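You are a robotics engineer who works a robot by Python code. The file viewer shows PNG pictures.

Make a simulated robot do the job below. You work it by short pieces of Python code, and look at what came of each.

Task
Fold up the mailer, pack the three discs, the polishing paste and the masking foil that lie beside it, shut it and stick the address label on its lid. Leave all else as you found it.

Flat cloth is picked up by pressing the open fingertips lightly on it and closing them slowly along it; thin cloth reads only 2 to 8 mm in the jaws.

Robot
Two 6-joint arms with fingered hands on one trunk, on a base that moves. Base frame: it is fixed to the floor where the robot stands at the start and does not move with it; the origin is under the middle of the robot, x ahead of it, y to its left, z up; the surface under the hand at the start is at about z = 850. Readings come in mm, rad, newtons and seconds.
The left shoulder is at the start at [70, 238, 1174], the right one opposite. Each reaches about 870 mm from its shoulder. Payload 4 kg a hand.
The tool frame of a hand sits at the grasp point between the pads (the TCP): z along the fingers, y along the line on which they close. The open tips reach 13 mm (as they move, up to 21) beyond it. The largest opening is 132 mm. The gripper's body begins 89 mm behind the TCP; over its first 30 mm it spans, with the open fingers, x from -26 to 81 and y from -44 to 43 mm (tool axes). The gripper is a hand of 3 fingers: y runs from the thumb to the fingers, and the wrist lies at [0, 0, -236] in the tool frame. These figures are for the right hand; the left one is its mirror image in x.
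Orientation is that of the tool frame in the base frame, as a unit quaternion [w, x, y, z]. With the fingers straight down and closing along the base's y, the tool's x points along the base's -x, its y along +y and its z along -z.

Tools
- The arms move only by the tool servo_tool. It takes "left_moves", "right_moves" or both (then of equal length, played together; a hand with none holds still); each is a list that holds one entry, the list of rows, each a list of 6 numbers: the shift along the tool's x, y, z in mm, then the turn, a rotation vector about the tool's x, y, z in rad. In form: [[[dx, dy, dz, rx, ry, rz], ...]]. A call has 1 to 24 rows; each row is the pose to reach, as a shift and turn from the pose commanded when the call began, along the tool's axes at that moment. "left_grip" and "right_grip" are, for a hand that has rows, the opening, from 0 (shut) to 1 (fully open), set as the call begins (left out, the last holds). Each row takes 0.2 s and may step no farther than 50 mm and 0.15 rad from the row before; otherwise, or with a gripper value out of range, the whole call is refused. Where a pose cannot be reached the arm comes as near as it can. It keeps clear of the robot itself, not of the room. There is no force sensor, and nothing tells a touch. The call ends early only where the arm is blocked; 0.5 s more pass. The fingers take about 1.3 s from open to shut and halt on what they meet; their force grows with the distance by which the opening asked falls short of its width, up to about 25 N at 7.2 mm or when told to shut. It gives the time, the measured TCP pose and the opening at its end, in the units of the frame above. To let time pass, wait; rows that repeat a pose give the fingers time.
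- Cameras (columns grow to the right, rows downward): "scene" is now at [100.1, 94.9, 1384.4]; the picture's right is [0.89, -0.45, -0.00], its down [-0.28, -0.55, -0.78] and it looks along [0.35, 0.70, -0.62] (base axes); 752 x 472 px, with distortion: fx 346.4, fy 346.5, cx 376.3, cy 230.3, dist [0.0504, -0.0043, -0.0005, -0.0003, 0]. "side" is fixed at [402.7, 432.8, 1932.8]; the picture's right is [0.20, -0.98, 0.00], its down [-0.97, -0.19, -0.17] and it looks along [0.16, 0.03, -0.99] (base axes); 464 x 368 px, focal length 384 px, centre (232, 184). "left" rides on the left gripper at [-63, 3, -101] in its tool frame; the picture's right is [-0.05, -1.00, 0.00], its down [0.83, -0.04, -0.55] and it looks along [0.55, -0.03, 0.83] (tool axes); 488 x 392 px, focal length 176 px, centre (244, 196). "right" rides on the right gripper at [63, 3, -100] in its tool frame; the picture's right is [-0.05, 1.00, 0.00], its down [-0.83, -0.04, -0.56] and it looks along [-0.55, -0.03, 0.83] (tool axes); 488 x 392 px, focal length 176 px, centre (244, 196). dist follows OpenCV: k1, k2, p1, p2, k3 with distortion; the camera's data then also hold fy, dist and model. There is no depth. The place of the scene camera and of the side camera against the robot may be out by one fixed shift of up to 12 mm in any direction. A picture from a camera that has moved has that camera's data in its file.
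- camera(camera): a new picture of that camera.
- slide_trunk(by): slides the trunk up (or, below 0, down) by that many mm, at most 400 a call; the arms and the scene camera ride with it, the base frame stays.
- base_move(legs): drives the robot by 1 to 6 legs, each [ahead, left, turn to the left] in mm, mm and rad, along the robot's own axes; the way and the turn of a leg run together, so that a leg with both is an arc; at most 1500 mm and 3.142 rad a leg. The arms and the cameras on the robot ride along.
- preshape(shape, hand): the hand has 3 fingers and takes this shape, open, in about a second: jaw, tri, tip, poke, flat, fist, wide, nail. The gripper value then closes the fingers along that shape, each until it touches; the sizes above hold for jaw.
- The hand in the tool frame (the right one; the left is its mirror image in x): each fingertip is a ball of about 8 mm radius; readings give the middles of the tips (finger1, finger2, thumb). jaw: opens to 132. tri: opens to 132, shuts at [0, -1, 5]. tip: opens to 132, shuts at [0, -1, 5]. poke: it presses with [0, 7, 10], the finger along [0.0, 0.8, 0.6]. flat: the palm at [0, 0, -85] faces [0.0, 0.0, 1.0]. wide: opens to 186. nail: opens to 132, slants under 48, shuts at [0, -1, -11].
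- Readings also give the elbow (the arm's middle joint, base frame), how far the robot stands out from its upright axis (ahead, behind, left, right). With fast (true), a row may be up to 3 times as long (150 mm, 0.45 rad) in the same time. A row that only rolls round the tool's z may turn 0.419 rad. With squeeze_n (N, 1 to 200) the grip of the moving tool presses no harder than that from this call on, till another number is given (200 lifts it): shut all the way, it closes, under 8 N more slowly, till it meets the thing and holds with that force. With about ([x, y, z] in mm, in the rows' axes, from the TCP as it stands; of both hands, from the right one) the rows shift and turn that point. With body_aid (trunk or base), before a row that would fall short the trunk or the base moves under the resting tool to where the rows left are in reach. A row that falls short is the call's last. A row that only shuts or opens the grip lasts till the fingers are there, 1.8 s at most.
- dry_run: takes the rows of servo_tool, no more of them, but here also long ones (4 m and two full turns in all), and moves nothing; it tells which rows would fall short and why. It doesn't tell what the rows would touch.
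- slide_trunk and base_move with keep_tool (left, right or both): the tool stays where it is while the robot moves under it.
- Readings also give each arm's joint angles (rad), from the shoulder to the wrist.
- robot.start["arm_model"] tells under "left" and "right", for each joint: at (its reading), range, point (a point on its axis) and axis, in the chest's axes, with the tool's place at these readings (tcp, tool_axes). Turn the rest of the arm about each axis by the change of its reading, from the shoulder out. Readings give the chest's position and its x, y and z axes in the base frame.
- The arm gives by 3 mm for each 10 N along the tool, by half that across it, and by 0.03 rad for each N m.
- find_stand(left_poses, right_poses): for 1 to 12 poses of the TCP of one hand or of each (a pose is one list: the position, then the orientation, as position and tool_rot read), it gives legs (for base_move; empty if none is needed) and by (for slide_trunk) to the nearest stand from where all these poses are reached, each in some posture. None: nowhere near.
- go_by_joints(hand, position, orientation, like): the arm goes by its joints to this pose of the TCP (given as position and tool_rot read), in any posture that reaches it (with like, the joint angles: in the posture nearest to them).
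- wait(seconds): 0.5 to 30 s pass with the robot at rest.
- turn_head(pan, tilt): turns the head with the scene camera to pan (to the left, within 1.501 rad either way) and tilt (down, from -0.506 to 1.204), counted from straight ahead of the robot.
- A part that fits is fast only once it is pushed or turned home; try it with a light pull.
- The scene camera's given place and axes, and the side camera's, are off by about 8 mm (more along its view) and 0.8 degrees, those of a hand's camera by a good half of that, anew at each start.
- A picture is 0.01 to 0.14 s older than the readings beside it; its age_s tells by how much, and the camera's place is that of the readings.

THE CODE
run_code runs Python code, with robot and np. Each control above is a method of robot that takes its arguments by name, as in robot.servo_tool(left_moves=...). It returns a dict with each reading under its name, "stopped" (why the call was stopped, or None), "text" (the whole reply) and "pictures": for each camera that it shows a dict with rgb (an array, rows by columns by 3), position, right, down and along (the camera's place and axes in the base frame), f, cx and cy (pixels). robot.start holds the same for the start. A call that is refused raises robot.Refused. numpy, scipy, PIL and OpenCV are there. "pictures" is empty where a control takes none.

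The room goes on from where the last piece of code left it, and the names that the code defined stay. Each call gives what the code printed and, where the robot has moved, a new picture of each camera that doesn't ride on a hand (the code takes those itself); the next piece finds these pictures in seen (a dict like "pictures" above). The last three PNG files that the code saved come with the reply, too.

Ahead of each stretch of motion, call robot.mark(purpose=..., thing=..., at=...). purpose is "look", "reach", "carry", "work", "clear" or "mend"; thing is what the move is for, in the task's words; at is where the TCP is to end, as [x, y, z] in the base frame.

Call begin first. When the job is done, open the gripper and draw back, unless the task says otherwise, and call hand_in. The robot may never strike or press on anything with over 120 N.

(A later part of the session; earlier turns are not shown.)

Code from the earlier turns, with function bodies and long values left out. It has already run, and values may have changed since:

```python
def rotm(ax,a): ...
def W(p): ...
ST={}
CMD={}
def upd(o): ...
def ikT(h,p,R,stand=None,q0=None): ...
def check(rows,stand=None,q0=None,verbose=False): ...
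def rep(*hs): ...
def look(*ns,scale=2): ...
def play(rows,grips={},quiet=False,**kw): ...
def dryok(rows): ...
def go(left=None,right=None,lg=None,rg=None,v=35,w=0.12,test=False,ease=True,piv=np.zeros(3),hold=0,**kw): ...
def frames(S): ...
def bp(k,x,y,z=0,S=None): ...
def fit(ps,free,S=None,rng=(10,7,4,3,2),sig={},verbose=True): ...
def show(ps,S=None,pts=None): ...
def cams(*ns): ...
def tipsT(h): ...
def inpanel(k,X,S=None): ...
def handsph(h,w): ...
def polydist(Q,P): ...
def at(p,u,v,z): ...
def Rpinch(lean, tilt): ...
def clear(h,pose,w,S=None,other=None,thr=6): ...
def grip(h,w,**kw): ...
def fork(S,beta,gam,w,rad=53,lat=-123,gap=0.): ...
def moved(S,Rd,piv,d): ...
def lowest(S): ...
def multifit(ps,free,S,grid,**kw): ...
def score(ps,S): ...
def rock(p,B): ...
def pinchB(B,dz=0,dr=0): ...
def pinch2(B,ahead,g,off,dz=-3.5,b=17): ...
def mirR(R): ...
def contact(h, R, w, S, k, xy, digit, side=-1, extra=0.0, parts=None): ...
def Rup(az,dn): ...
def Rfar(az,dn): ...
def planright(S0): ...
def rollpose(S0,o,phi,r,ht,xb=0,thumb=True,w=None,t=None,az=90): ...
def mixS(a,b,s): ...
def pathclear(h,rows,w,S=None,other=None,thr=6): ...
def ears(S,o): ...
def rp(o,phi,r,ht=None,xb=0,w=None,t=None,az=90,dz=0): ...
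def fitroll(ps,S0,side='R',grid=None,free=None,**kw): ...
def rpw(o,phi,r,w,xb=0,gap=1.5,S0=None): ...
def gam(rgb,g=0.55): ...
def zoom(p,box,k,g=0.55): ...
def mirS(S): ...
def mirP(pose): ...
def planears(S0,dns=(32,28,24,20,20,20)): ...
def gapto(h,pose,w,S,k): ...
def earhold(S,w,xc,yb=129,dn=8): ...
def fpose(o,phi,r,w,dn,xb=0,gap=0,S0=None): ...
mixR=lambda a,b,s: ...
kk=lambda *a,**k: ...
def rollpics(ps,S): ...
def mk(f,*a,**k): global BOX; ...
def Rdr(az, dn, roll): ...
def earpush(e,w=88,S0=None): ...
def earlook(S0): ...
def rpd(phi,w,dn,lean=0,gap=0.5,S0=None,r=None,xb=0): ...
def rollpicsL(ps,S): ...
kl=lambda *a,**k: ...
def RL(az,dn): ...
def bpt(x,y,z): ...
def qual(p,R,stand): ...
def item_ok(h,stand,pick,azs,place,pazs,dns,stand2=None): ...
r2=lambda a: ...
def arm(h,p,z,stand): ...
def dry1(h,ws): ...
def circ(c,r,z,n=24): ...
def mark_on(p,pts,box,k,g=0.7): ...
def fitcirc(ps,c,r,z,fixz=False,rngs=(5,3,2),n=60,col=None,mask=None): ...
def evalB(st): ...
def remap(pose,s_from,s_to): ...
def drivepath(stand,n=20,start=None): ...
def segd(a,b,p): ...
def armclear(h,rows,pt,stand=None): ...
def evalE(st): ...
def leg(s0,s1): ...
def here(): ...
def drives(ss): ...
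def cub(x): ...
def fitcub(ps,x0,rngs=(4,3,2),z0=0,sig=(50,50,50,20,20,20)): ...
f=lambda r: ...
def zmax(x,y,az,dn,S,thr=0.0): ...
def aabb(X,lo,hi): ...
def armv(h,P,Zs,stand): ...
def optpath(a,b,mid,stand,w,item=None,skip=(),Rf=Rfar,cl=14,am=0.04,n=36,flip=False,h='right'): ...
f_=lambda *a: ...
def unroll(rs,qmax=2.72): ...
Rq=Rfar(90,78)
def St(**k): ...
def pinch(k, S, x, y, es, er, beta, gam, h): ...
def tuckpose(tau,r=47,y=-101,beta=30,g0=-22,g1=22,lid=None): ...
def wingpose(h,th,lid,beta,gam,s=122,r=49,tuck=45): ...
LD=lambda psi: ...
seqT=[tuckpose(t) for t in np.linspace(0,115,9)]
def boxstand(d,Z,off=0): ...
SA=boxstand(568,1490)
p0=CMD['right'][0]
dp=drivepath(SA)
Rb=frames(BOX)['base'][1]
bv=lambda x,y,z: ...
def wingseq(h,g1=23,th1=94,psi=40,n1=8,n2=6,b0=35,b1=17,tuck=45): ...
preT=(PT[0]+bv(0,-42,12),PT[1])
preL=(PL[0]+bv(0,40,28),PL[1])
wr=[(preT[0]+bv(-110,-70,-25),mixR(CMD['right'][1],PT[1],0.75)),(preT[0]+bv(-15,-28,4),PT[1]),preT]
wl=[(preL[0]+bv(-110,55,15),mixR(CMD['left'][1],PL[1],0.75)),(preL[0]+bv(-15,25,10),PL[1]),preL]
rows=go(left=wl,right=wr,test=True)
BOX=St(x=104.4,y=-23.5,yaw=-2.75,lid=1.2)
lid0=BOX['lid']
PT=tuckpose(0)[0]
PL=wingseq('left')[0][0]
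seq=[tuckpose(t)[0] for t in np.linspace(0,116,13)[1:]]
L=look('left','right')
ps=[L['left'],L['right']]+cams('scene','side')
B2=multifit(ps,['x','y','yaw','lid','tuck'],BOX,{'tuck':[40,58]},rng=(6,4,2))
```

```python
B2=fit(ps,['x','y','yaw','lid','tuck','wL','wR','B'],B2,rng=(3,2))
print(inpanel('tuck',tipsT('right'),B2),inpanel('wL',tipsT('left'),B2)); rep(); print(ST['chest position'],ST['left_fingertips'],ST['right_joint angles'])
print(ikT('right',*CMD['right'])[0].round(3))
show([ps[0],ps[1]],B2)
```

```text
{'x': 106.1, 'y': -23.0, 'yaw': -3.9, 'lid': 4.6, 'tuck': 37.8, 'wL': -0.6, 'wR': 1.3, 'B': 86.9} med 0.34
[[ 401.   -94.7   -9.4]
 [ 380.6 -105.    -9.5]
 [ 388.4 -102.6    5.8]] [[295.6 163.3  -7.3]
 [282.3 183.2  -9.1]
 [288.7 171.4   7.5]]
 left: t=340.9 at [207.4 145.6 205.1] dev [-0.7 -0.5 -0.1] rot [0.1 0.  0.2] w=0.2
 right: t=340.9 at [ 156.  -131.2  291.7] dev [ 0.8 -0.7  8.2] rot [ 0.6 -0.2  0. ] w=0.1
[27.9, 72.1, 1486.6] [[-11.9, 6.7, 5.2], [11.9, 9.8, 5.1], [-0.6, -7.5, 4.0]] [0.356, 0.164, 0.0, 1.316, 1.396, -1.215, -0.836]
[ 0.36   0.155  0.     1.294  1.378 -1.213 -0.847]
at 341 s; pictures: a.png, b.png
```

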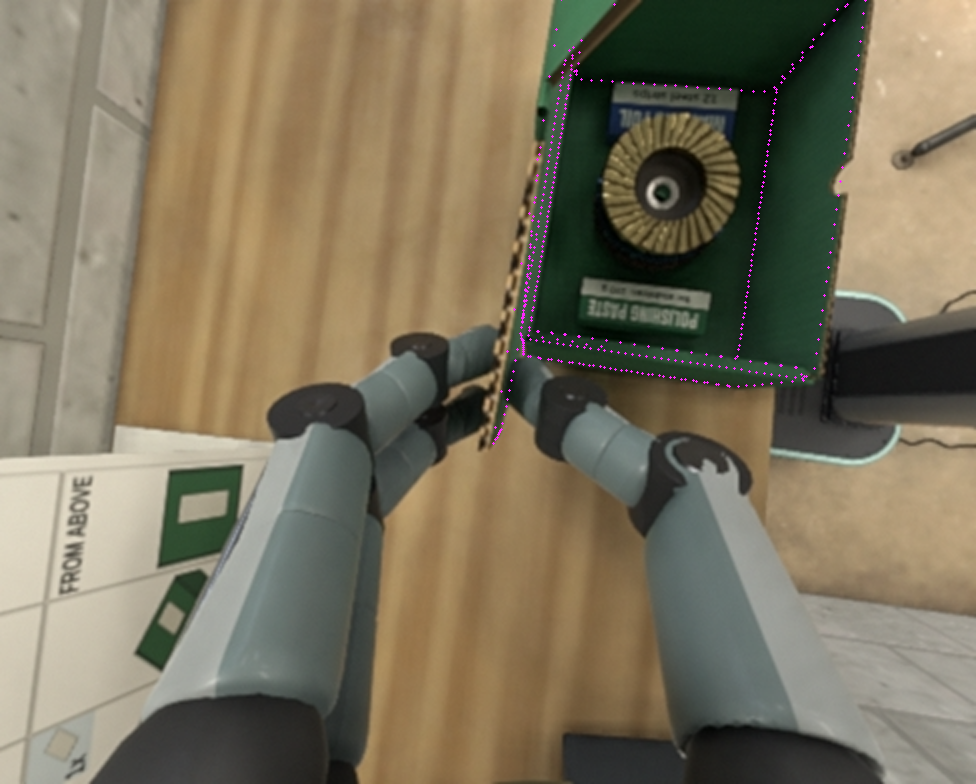

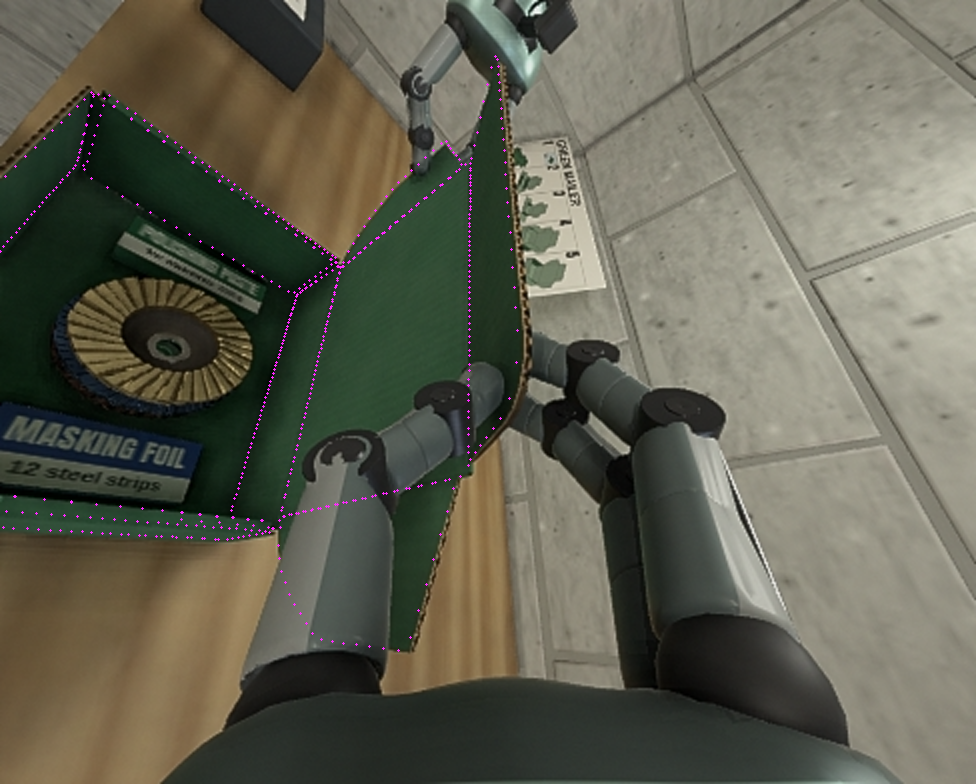

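```python
BOX=St(x=106.0,y=-23.1,yaw=-3.7,B=87.0); lidh=2.5
def tp(t,dz,lead): return (tuckpose(t,lid=lidh)[0][0]+[0,0,-dz],tuckpose(t+lead,lid=lidh)[0][1])
seq=[tp(t,np.interp(t,[58,75],[3,10]),np.interp(t,[58,80],[2,8])) for t in np.linspace(62,112,8)]
rows=go(right=seq,w=0.1,v=12,test=True)
print([c for c in clear('right',(seq[-1][0]+[0,0,8],seq[-1][1]),3,St(tuck=112,lid=lidh),thr=12) if c[0]!='tuck'])
play(rows)
ps=cams('left','right','scene','side')
B2=multifit(ps,['x','y','yaw','lid','tuck'],BOX,{'tuck':[90,102,114]},rng=(6,4,2)); show([ps[1],ps[2]],B2); print(ST['right_fingertips'],inpanel('tuck',tipsT('right'),B2))
```

```text
check right: n=11 err=0.3 margin=0.51 jump=0.14 end=[0.2, 0.1, 0.0, 1.24, 1.61, -0.94, -2.08]
[]
 right: t=343.6 at [ 147.9 -129.7  236.2] dev [0.2 0.2 6.1] rot [ 0.4 -0.4  0.2] w=0.1
score 0.686 {'x': 105.9, 'y': -22.6, 'yaw': -3.5, 'lid': 1.8, 'tuck': 112.7}
[[12.1, 9.0, 3.5], [-11.7, 7.5, 5.8], [0.0, -7.6, 4.1]] [[ 403.1  -92.4   -5.3]
 [ 381.7 -103.    -6.1]
 [ 393.6 -103.7    9. ]]
at 344 s; pictures: scene, side, a.png, b.png
```

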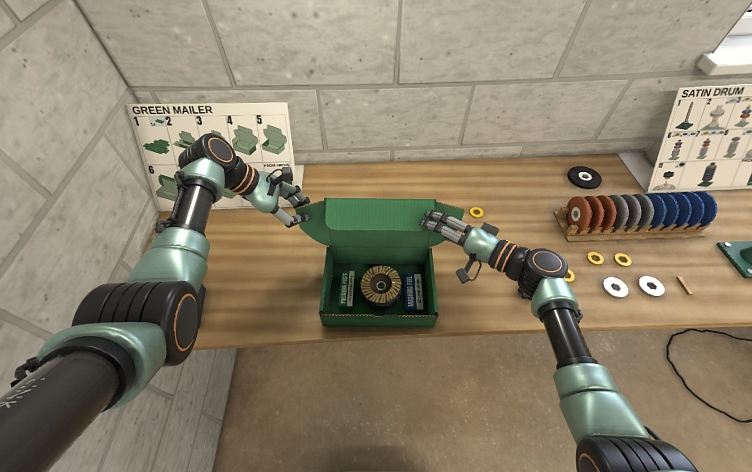

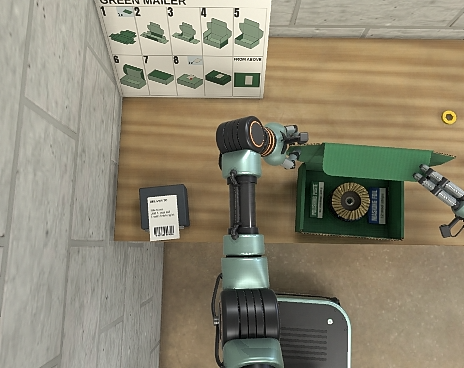

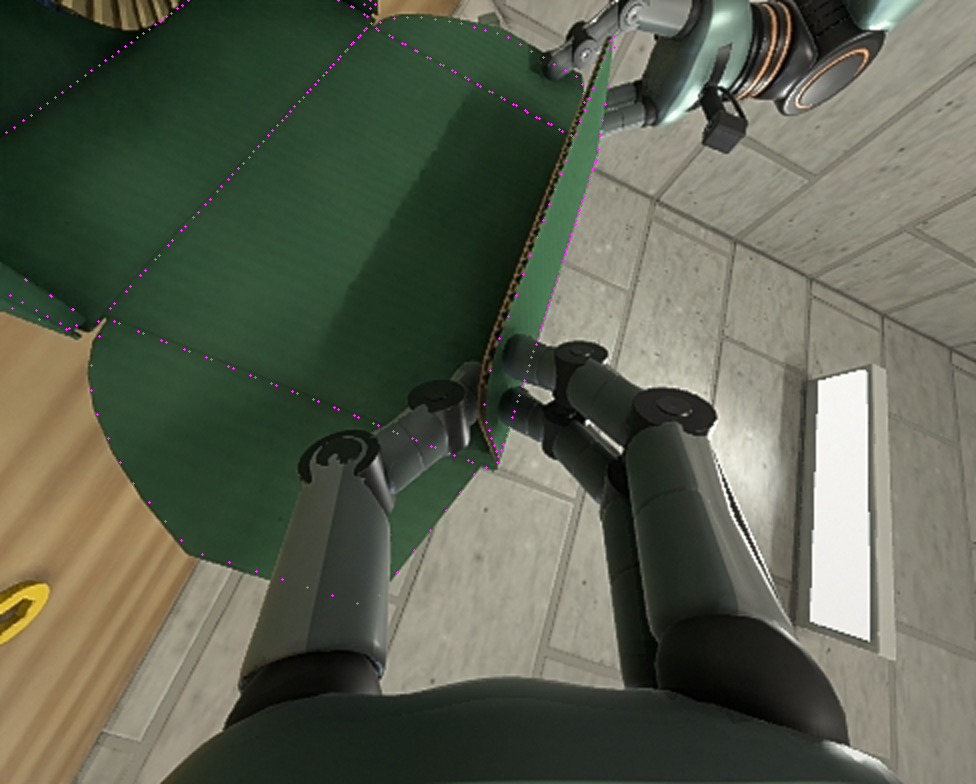

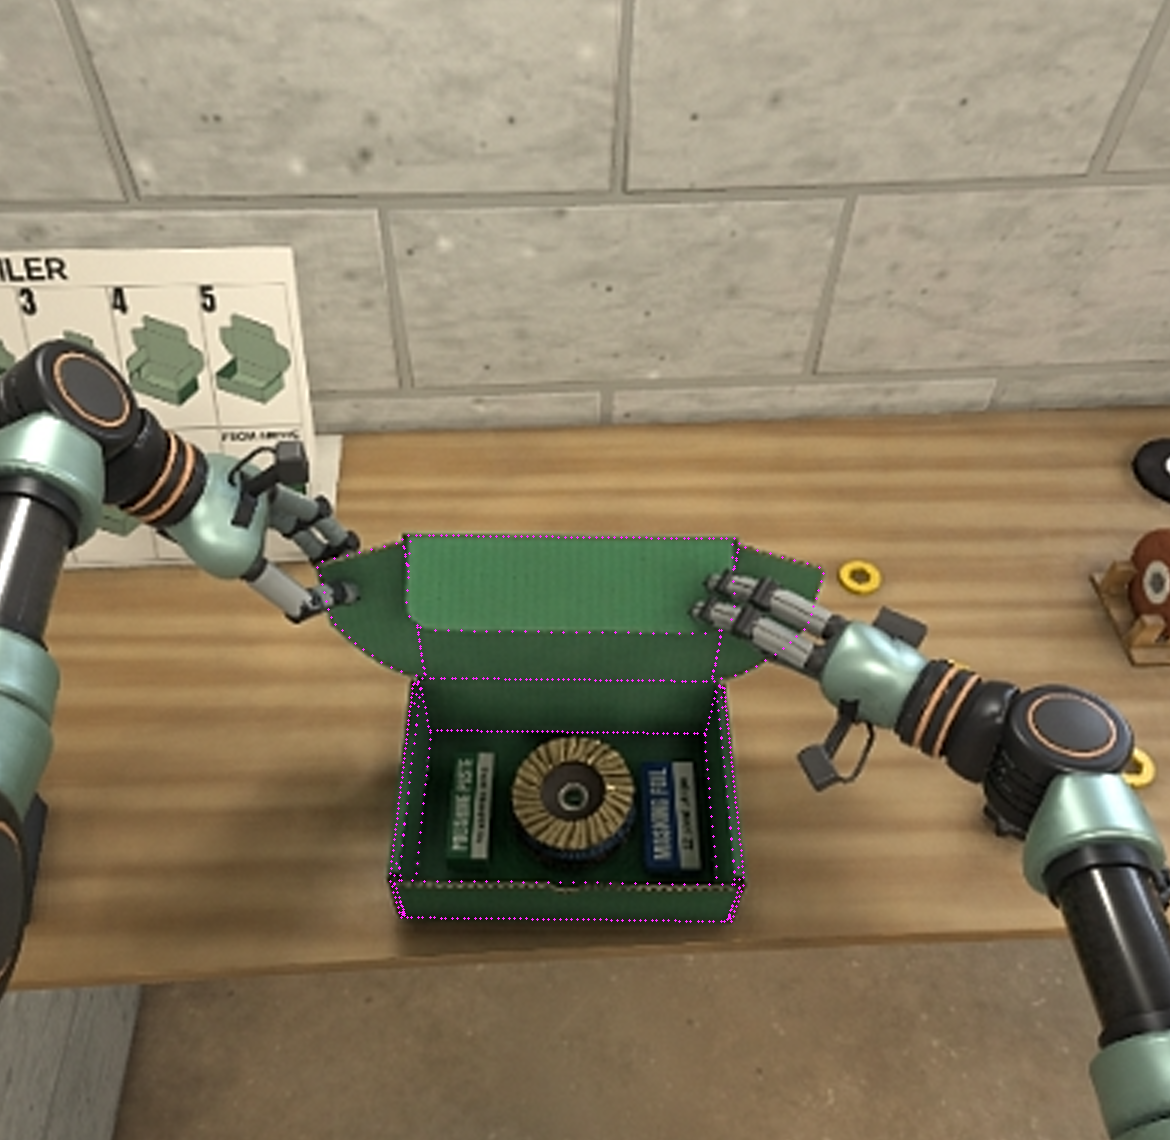

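```python
BOX=St(x=105.9,y=-22.8,yaw=-3.5,lid=1.8); lid0=1.8; Rb=frames(BOX)['base'][1]
PR=wingseq('right')[0][0]; preR=(PR[0]+bv(0,-40,28),PR[1])
def to(t,out): P=tuckpose(t)[0]; return (P[0]+bv(0,-out,0),P[1])
wr=[to(95,2),to(70,10),to(48,42),(preR[0]+bv(-12,10,45),mixR(to(30,0)[1],PR[1],0.6)),preR]
rows=go(right=wr,test=True)
for i,r in enumerate(rows['right']):
    c=[c for c in clear('right',r,44,St(tuck=48),thr=10) if c[0]!='tuck' or i>6]
    if c: print(i,r[0].round(),c)
robot.mark(purpose='reach',thing='right lid wing',at=W(PR[0]).tolist())
go(right=wr,rg=44)
ps=cams('left','right','scene','side')
B2=multifit(ps,['x','y','yaw','lid','tuck','wR','wL'],BOX,{'tuck':[30,45,60]},rng=(6,4,2)); show([ps[1],ps[2]],B2)
```

```text
check right: n=18 err=0.3 margin=0.47 jump=0.18 end=[0.77, 0.19, 0.0, 0.86, 0.76, -1.54, -0.05]
7 [ 153. -151.  280.] [('tuck', 'f1tip', 6.1)]
 right: t=347.7 at [ 190.9 -241.5  235.9] dev [2.2 1.2 2.8] rot [ 0.2 -0.2 -0.2] w=42.7
score 0.695 {'x': 105.3, 'y': -22.8, 'yaw': -3.4, 'lid': 1.8, 'tuck': 58.9, 'wR': 1.3, 'wL': 1.8}
at 348 s; pictures: scene, side, a.png, b.png
```

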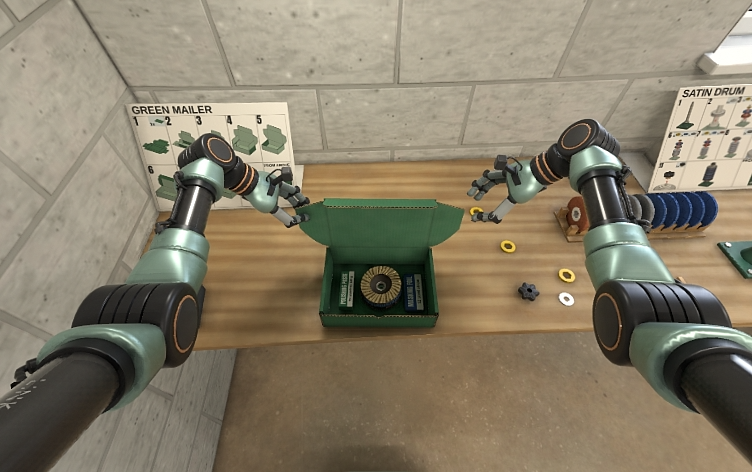

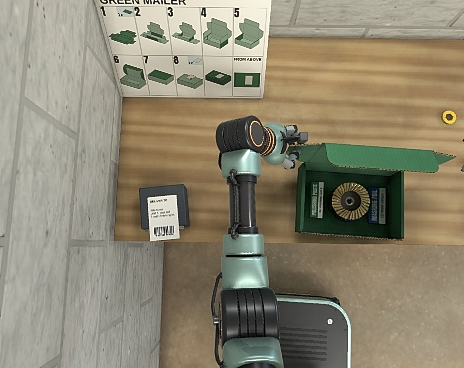

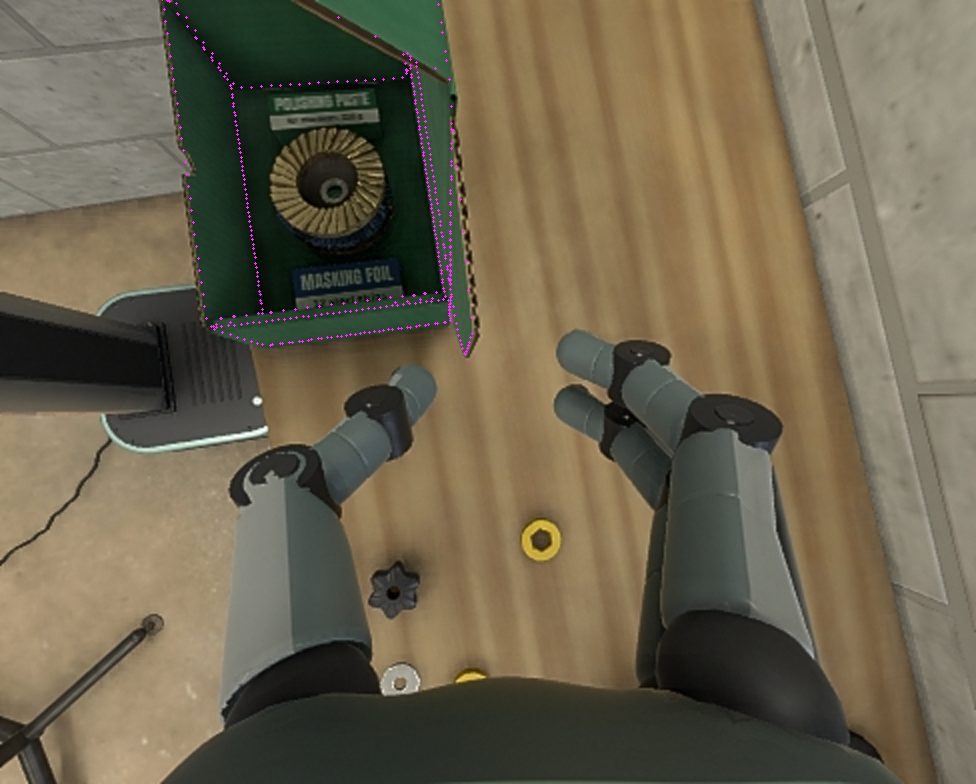

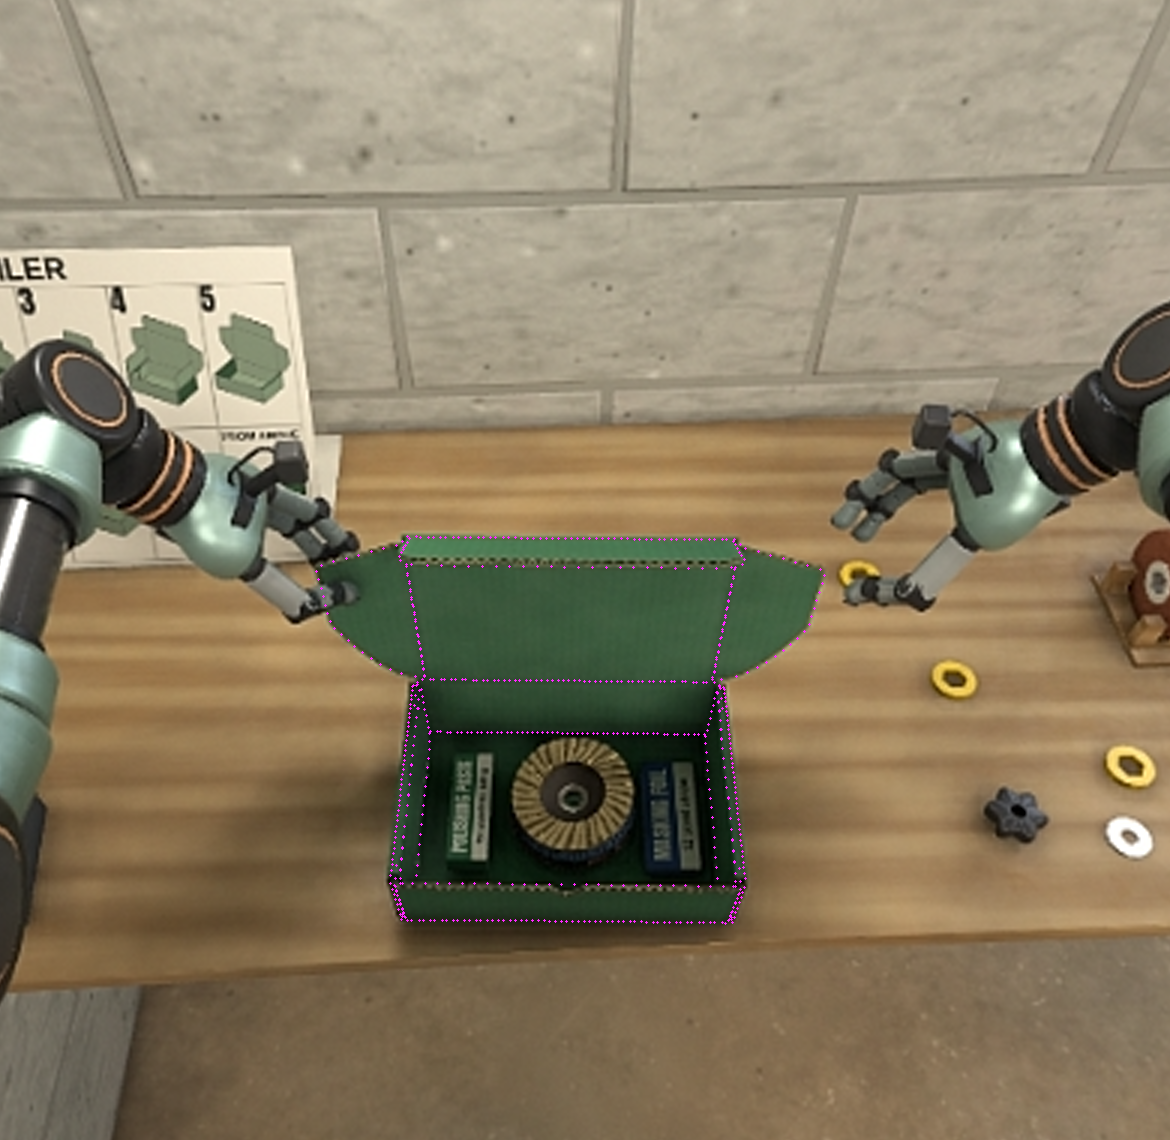

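```python
BOX=St(x=105.3,y=-22.8,yaw=-3.4,lid=1.8,tuck=59); lid0=1.8; Rb=frames(BOX)['base'][1]
for h,k in(('left','wL'),('right','wR')):
    for P,S in wingseq(h,tuck=59): 
        c=[c for c in clear(h,P,3,S,thr=9) if c[0]!=k]
        if c: print(h,round(S[k]),round(S['lid']),c)
PR=wingseq('right')[0][0]
go(right=[PR],v=20); grip('right',0,squeeze_n=12); print(inpanel('wR',tipsT('right')))
def inward(h,P,d): return (P[0]+bv(0,-d if h=='left' else d,0),P[1])
seq={h:[inward(h,P,np.interp(S['wR'],[0,40,94],[0,3,4])) for P,S in wingseq(h,n1=10)[1:10]] for h in('left','right')}
robot.mark(purpose='work',thing='lid wings',at=W(seq['right'][-1][0]).tolist())
go(left=seq['left'],right=seq['right'],w=0.1,v=10,squeeze_n=12)
ps=cams('left','right','scene','side')
B2=multifit(ps,['x','y','yaw','lid','tuck','wR','wL'],BOX,{'wL':[80,94],'wR':[80,94]},rng=(6,4,2)); show(ps[:3],B2)
print(ST['left_fingertips'],ST['right_fingertips']); print(inpanel('wL',tipsT('left'),B2),inpanel('wR',tipsT('right'),B2))
```

```text
left 94 53 [('tuck', 'th2', 5.8)]
right 94 53 [('tuck', 'th2', 5.8)]
 right: t=349.0 at [ 191.6 -202.5  207. ] dev [0.8 0.  1.9] rot [ 0.2 -0.2 -0.3] w=42.7
right width 0.0 [[12.0, 6.2, 4.8], [-11.7, 6.5, 6.6], [0.4, -12.2, 4.2]] t 350.9
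[[ 298.3 -162.5   -8.1]
 [ 283.3 -180.9   -8.7]
 [ 289.4 -170.4   10.1]]
 left: t=354.6 at [156.8  93.3 205.8] dev [-0.2  1.   0.3] rot [ 0.4 -0.2  0.1] w=0.2
 right: t=354.6 at [ 143.1 -144.6  206.9] dev [ 0.1 -1.4  1.4] rot [-0.1 -0.3 -0.4] w=1.9
score 0.559 {'x': 104.3, 'y': -23.5, 'yaw': -2.8, 'lid': 1.3, 'tuck': 58.5, 'wR': 94.8, 'wL': 95.5}
[[-12.9, 8.4, 4.9], [12.2, 7.3, 5.2], [0.1, -9.3, 5.1]] [[11.9, 7.5, 3.2], [-12.1, 6.2, 4.7], [0.2, -10.1, 3.8]]
[[292.9 158.   -6.4]
 [278.3 178.5  -6. ]
 [290.6 173.    9.5]] [[ 294.8 -162.1   -6. ]
 [ 280.1 -181.    -4.2]
 [ 293.1 -175.2   10.4]]
at 355 s; pictures: scene, side, a.png, b.png, c.png
```

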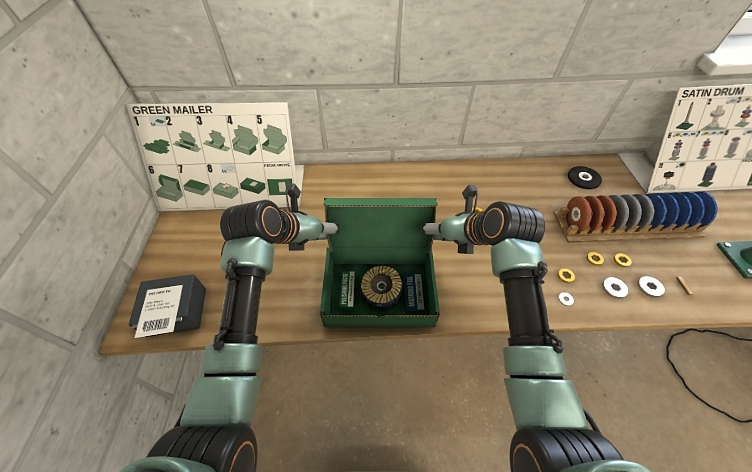

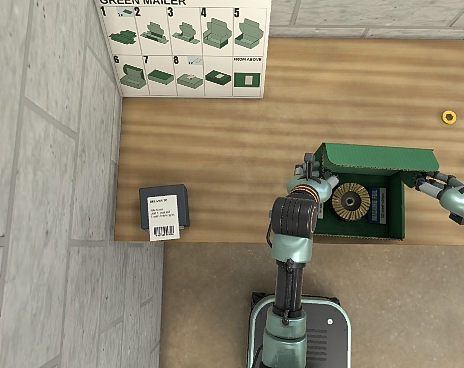

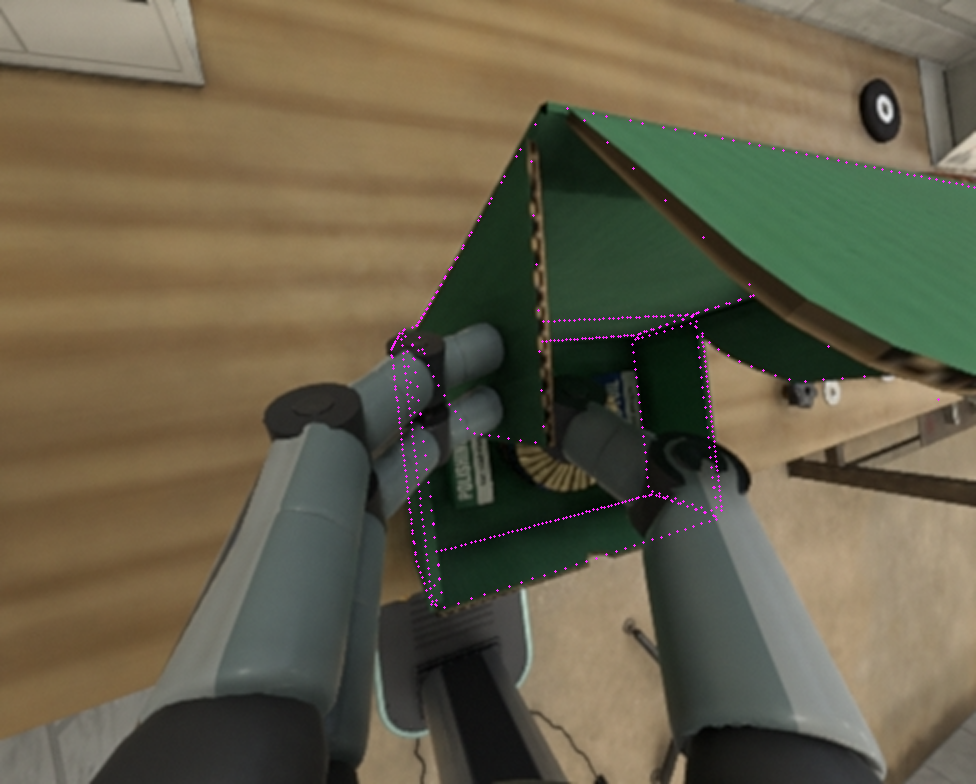

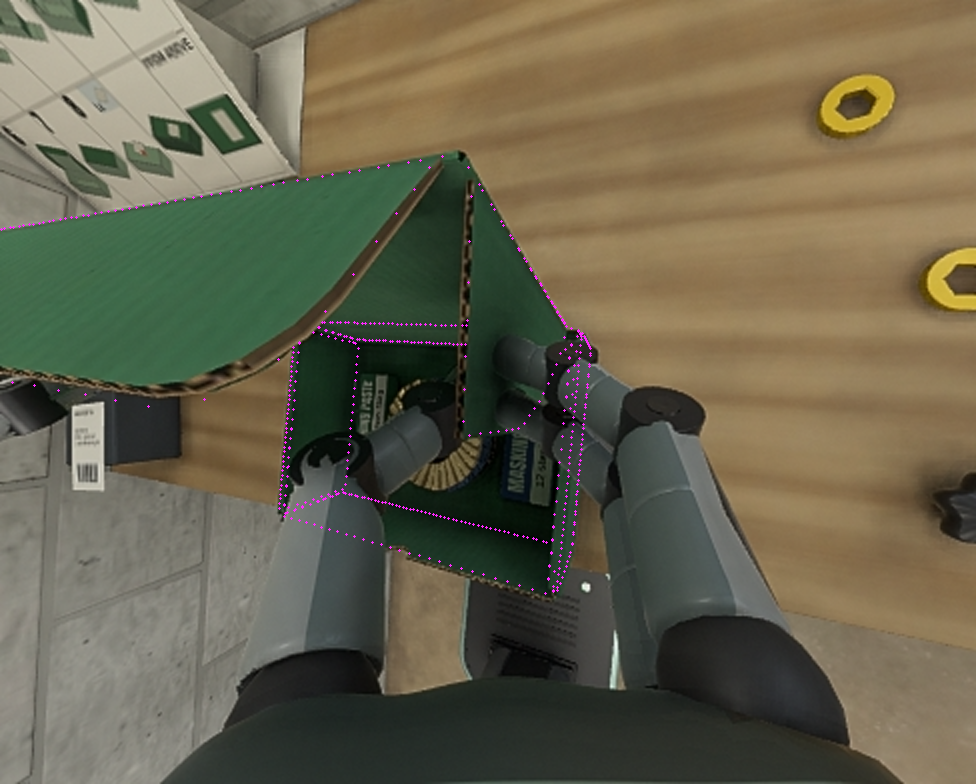

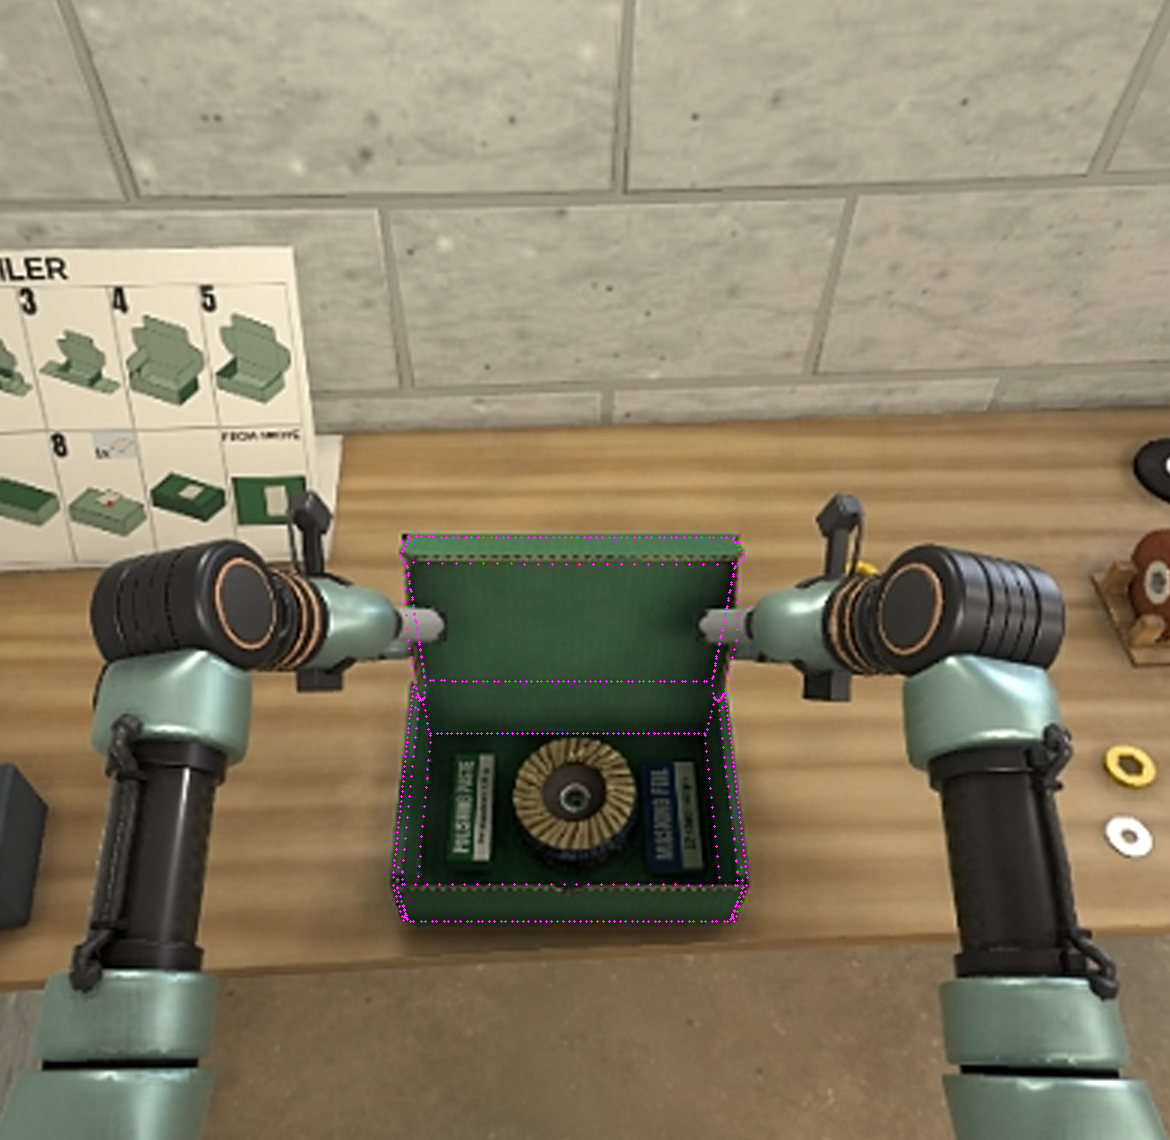

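```python
BOX=St(x=104.6,y=-23.3,yaw=-3.0,lid=1.3,tuck=58,wL=95,wR=95); Rb=frames(BOX)['base'][1]
hp=bp('B',167,0); ax=bv(0,-1,0); dl=LD(39)-BOX['lid']
def lower(h,u):
    p,R=CMD[h]; c=p+R@np.array([0,0,4.]); M=rotm(ax,np.radians(dl*u)); R2=rotm(ax,np.radians((dl-13)*u))@R
    return hp+M@(c-hp)-R2@np.array([0,0,4.]),R2
us=np.r_[np.linspace(0.04,0.7,9),np.linspace(0.76,1,6)]
rows={h:[lower(h,u) for u in us] for h in('left','right')}
check(rows); print([c for c in clear('right',rows['right'][-1],3,St(lid=LD(39)),thr=14) if c[0]!='wR'])
robot.mark(purpose='work',thing='mailer lid',at=W(rows['right'][-1][0]).tolist())
if dryok(rows): play({h:r[:8] for h,r in rows.items()})
ps=cams('left','right','scene','side')
B2=multifit(ps,['x','y','yaw','lid','tuck','wR','wL'],BOX,{'lid':[25,32]},rng=(6,4,2)); show(ps[:3],B2)
```

```text
check left: n=15 err=0.2 margin=0.30 jump=0.22 end=[-0.2, -0.08, 0.0, 1.4, 1.76, -0.37, -0.23]
 check right: n=15 err=0.2 margin=0.26 jump=0.22 end=[-0.2, -0.1, 0.0, 1.4, 1.78, -0.36, -0.26]
[('tuck', 'palm', 13.6)]
 left: t=356.5 at [ 96.5  95.9 165.9] dev [-0.5  0.5  4.8] rot [ 0.3 -0.5  0.6] w=0.7
 right: t=356.5 at [  82.  -142.1  166. ] dev [-1.3 -2.1  5.8] rot [ 0.1 -0.4 -0.5] w=1.9
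score 0.563 {'x': 103.2, 'y': -23.6, 'yaw': -2.6, 'lid': 31.9, 'tuck': 55.8, 'wR': 94.7, 'wL': 95.3}
at 356 s; pictures: scene, side, a.png, b.png, c.png
```

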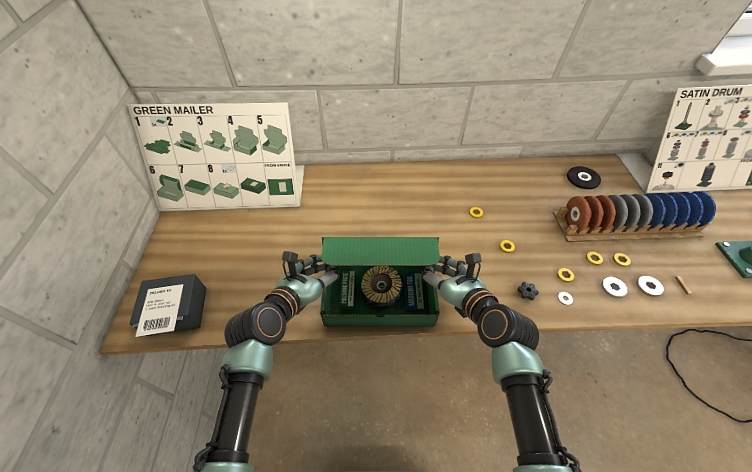

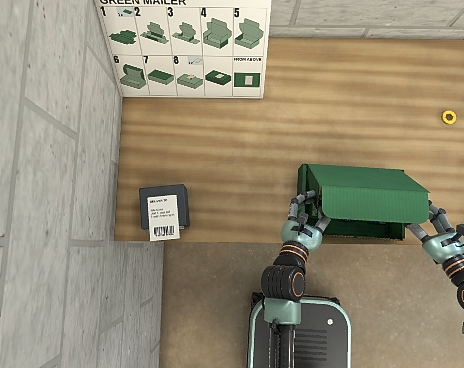

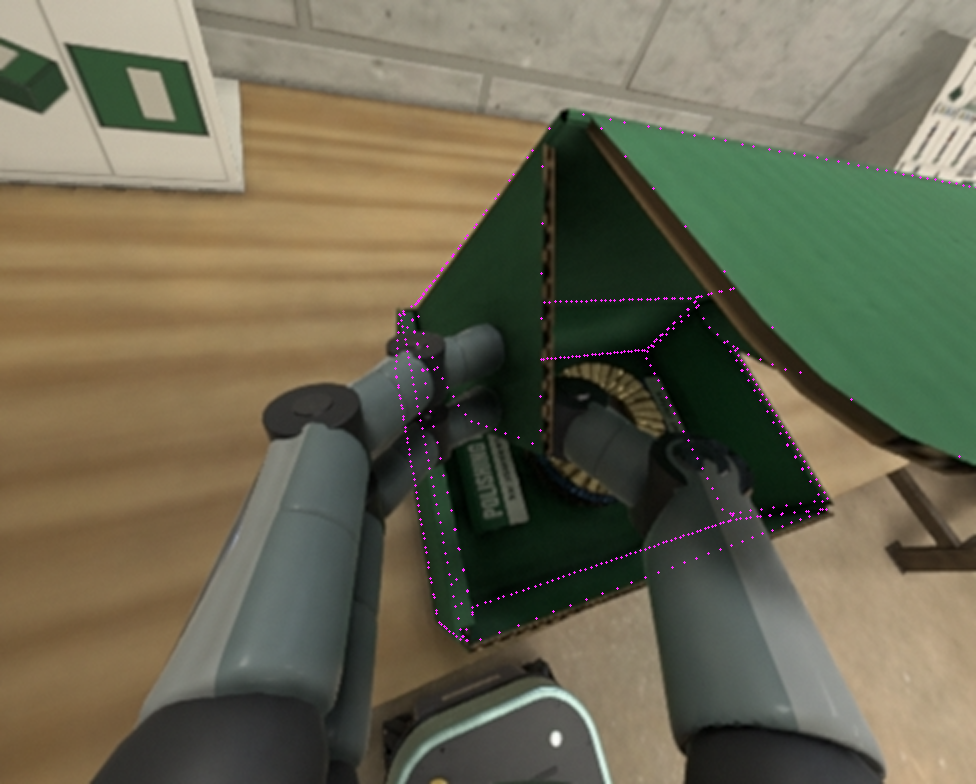

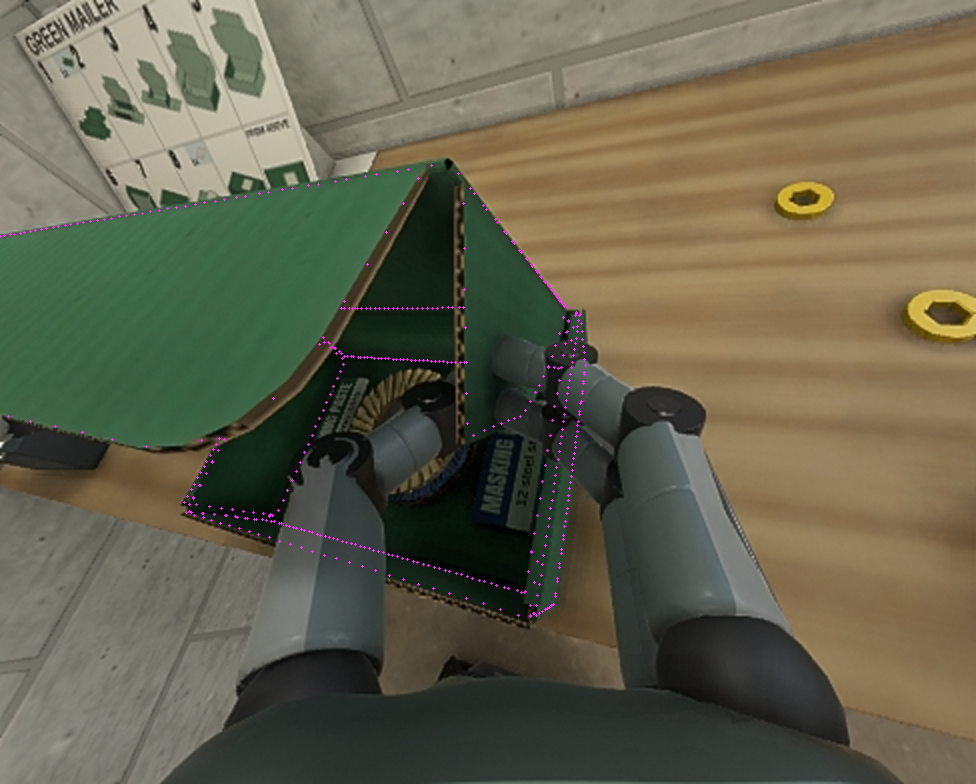

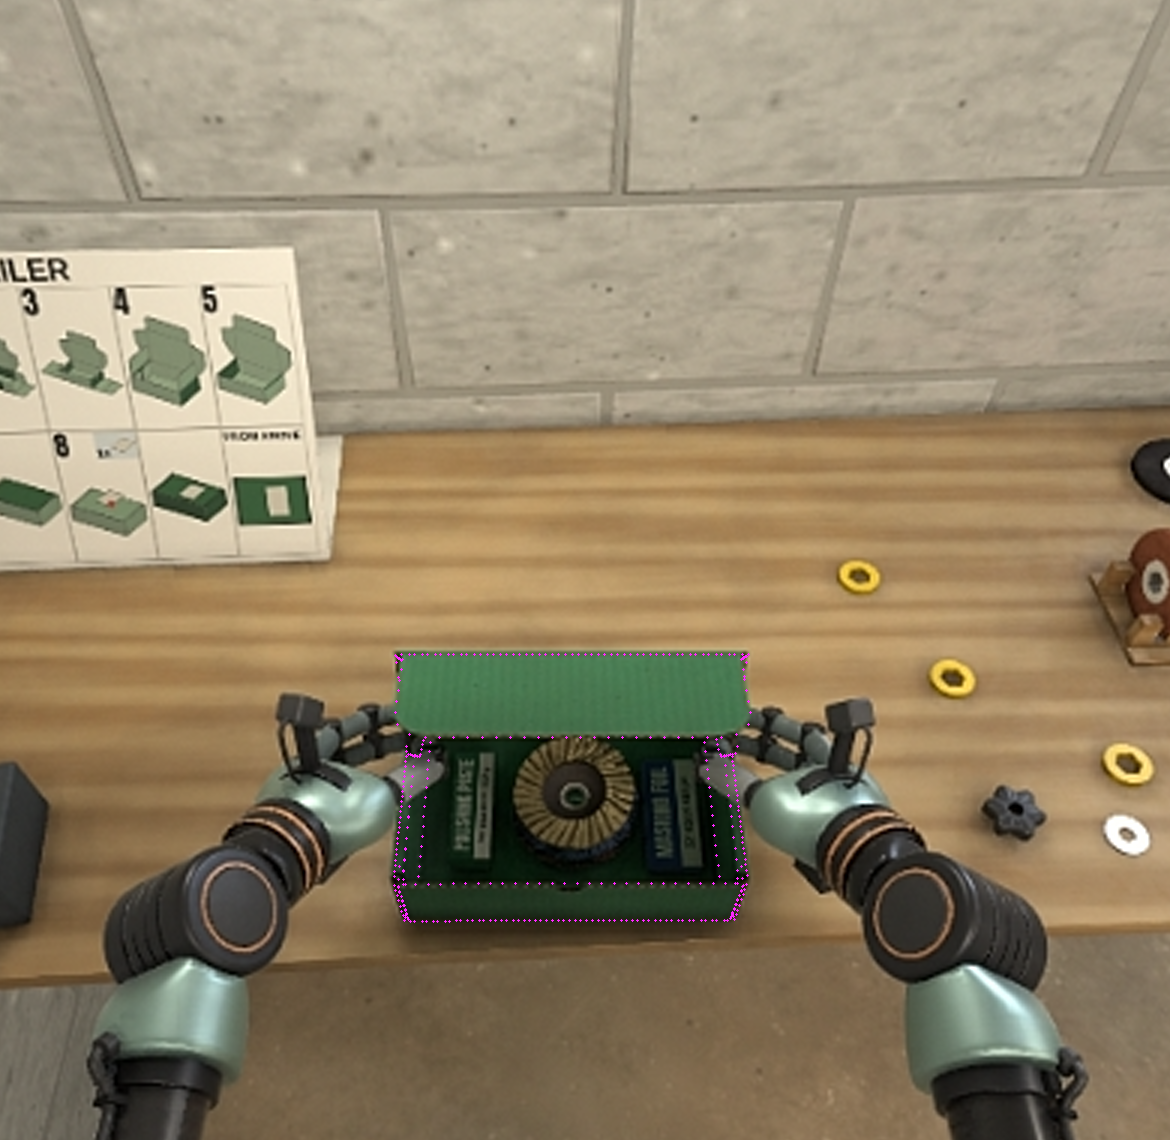

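```python
rest={h:[(p+[0,0,-4*min(1,(i+1)/3)],R) for i,(p,R) in enumerate(r[8:])] for h,r in rows.items()}
play(rest)
ps=cams('left','right','scene','side')
B2=multifit(ps,['x','y','yaw','lid','tuck','wR','wL','B','F'],B2,{'lid':[46,53]},rng=(6,4,2)); show(ps[:3],B2); print('psi',180-B2['B']-B2['lid'])
```

```text
left: t=358.2 at [ 73.8  98.  120.1] dev [-1.8  1.5  4.5] rot [ 0.1 -0.2  0.3] w=0.8
 right: t=358.2 at [  62.5 -141.   119.7] dev [ 0.2 -2.1  5.4] rot [ 0.5 -0.3 -0.3] w=1.2
score 0.602 {'x': 110.5, 'y': -25.7, 'yaw': -2.3, 'lid': 49.5, 'tuck': 60.5, 'wR': 96.3, 'wL': 93.9, 'B': 91.7, 'F': 82.1}
psi 38.839761217016786
at 358 s; pictures: scene, side, a.png, b.png, c.png
```

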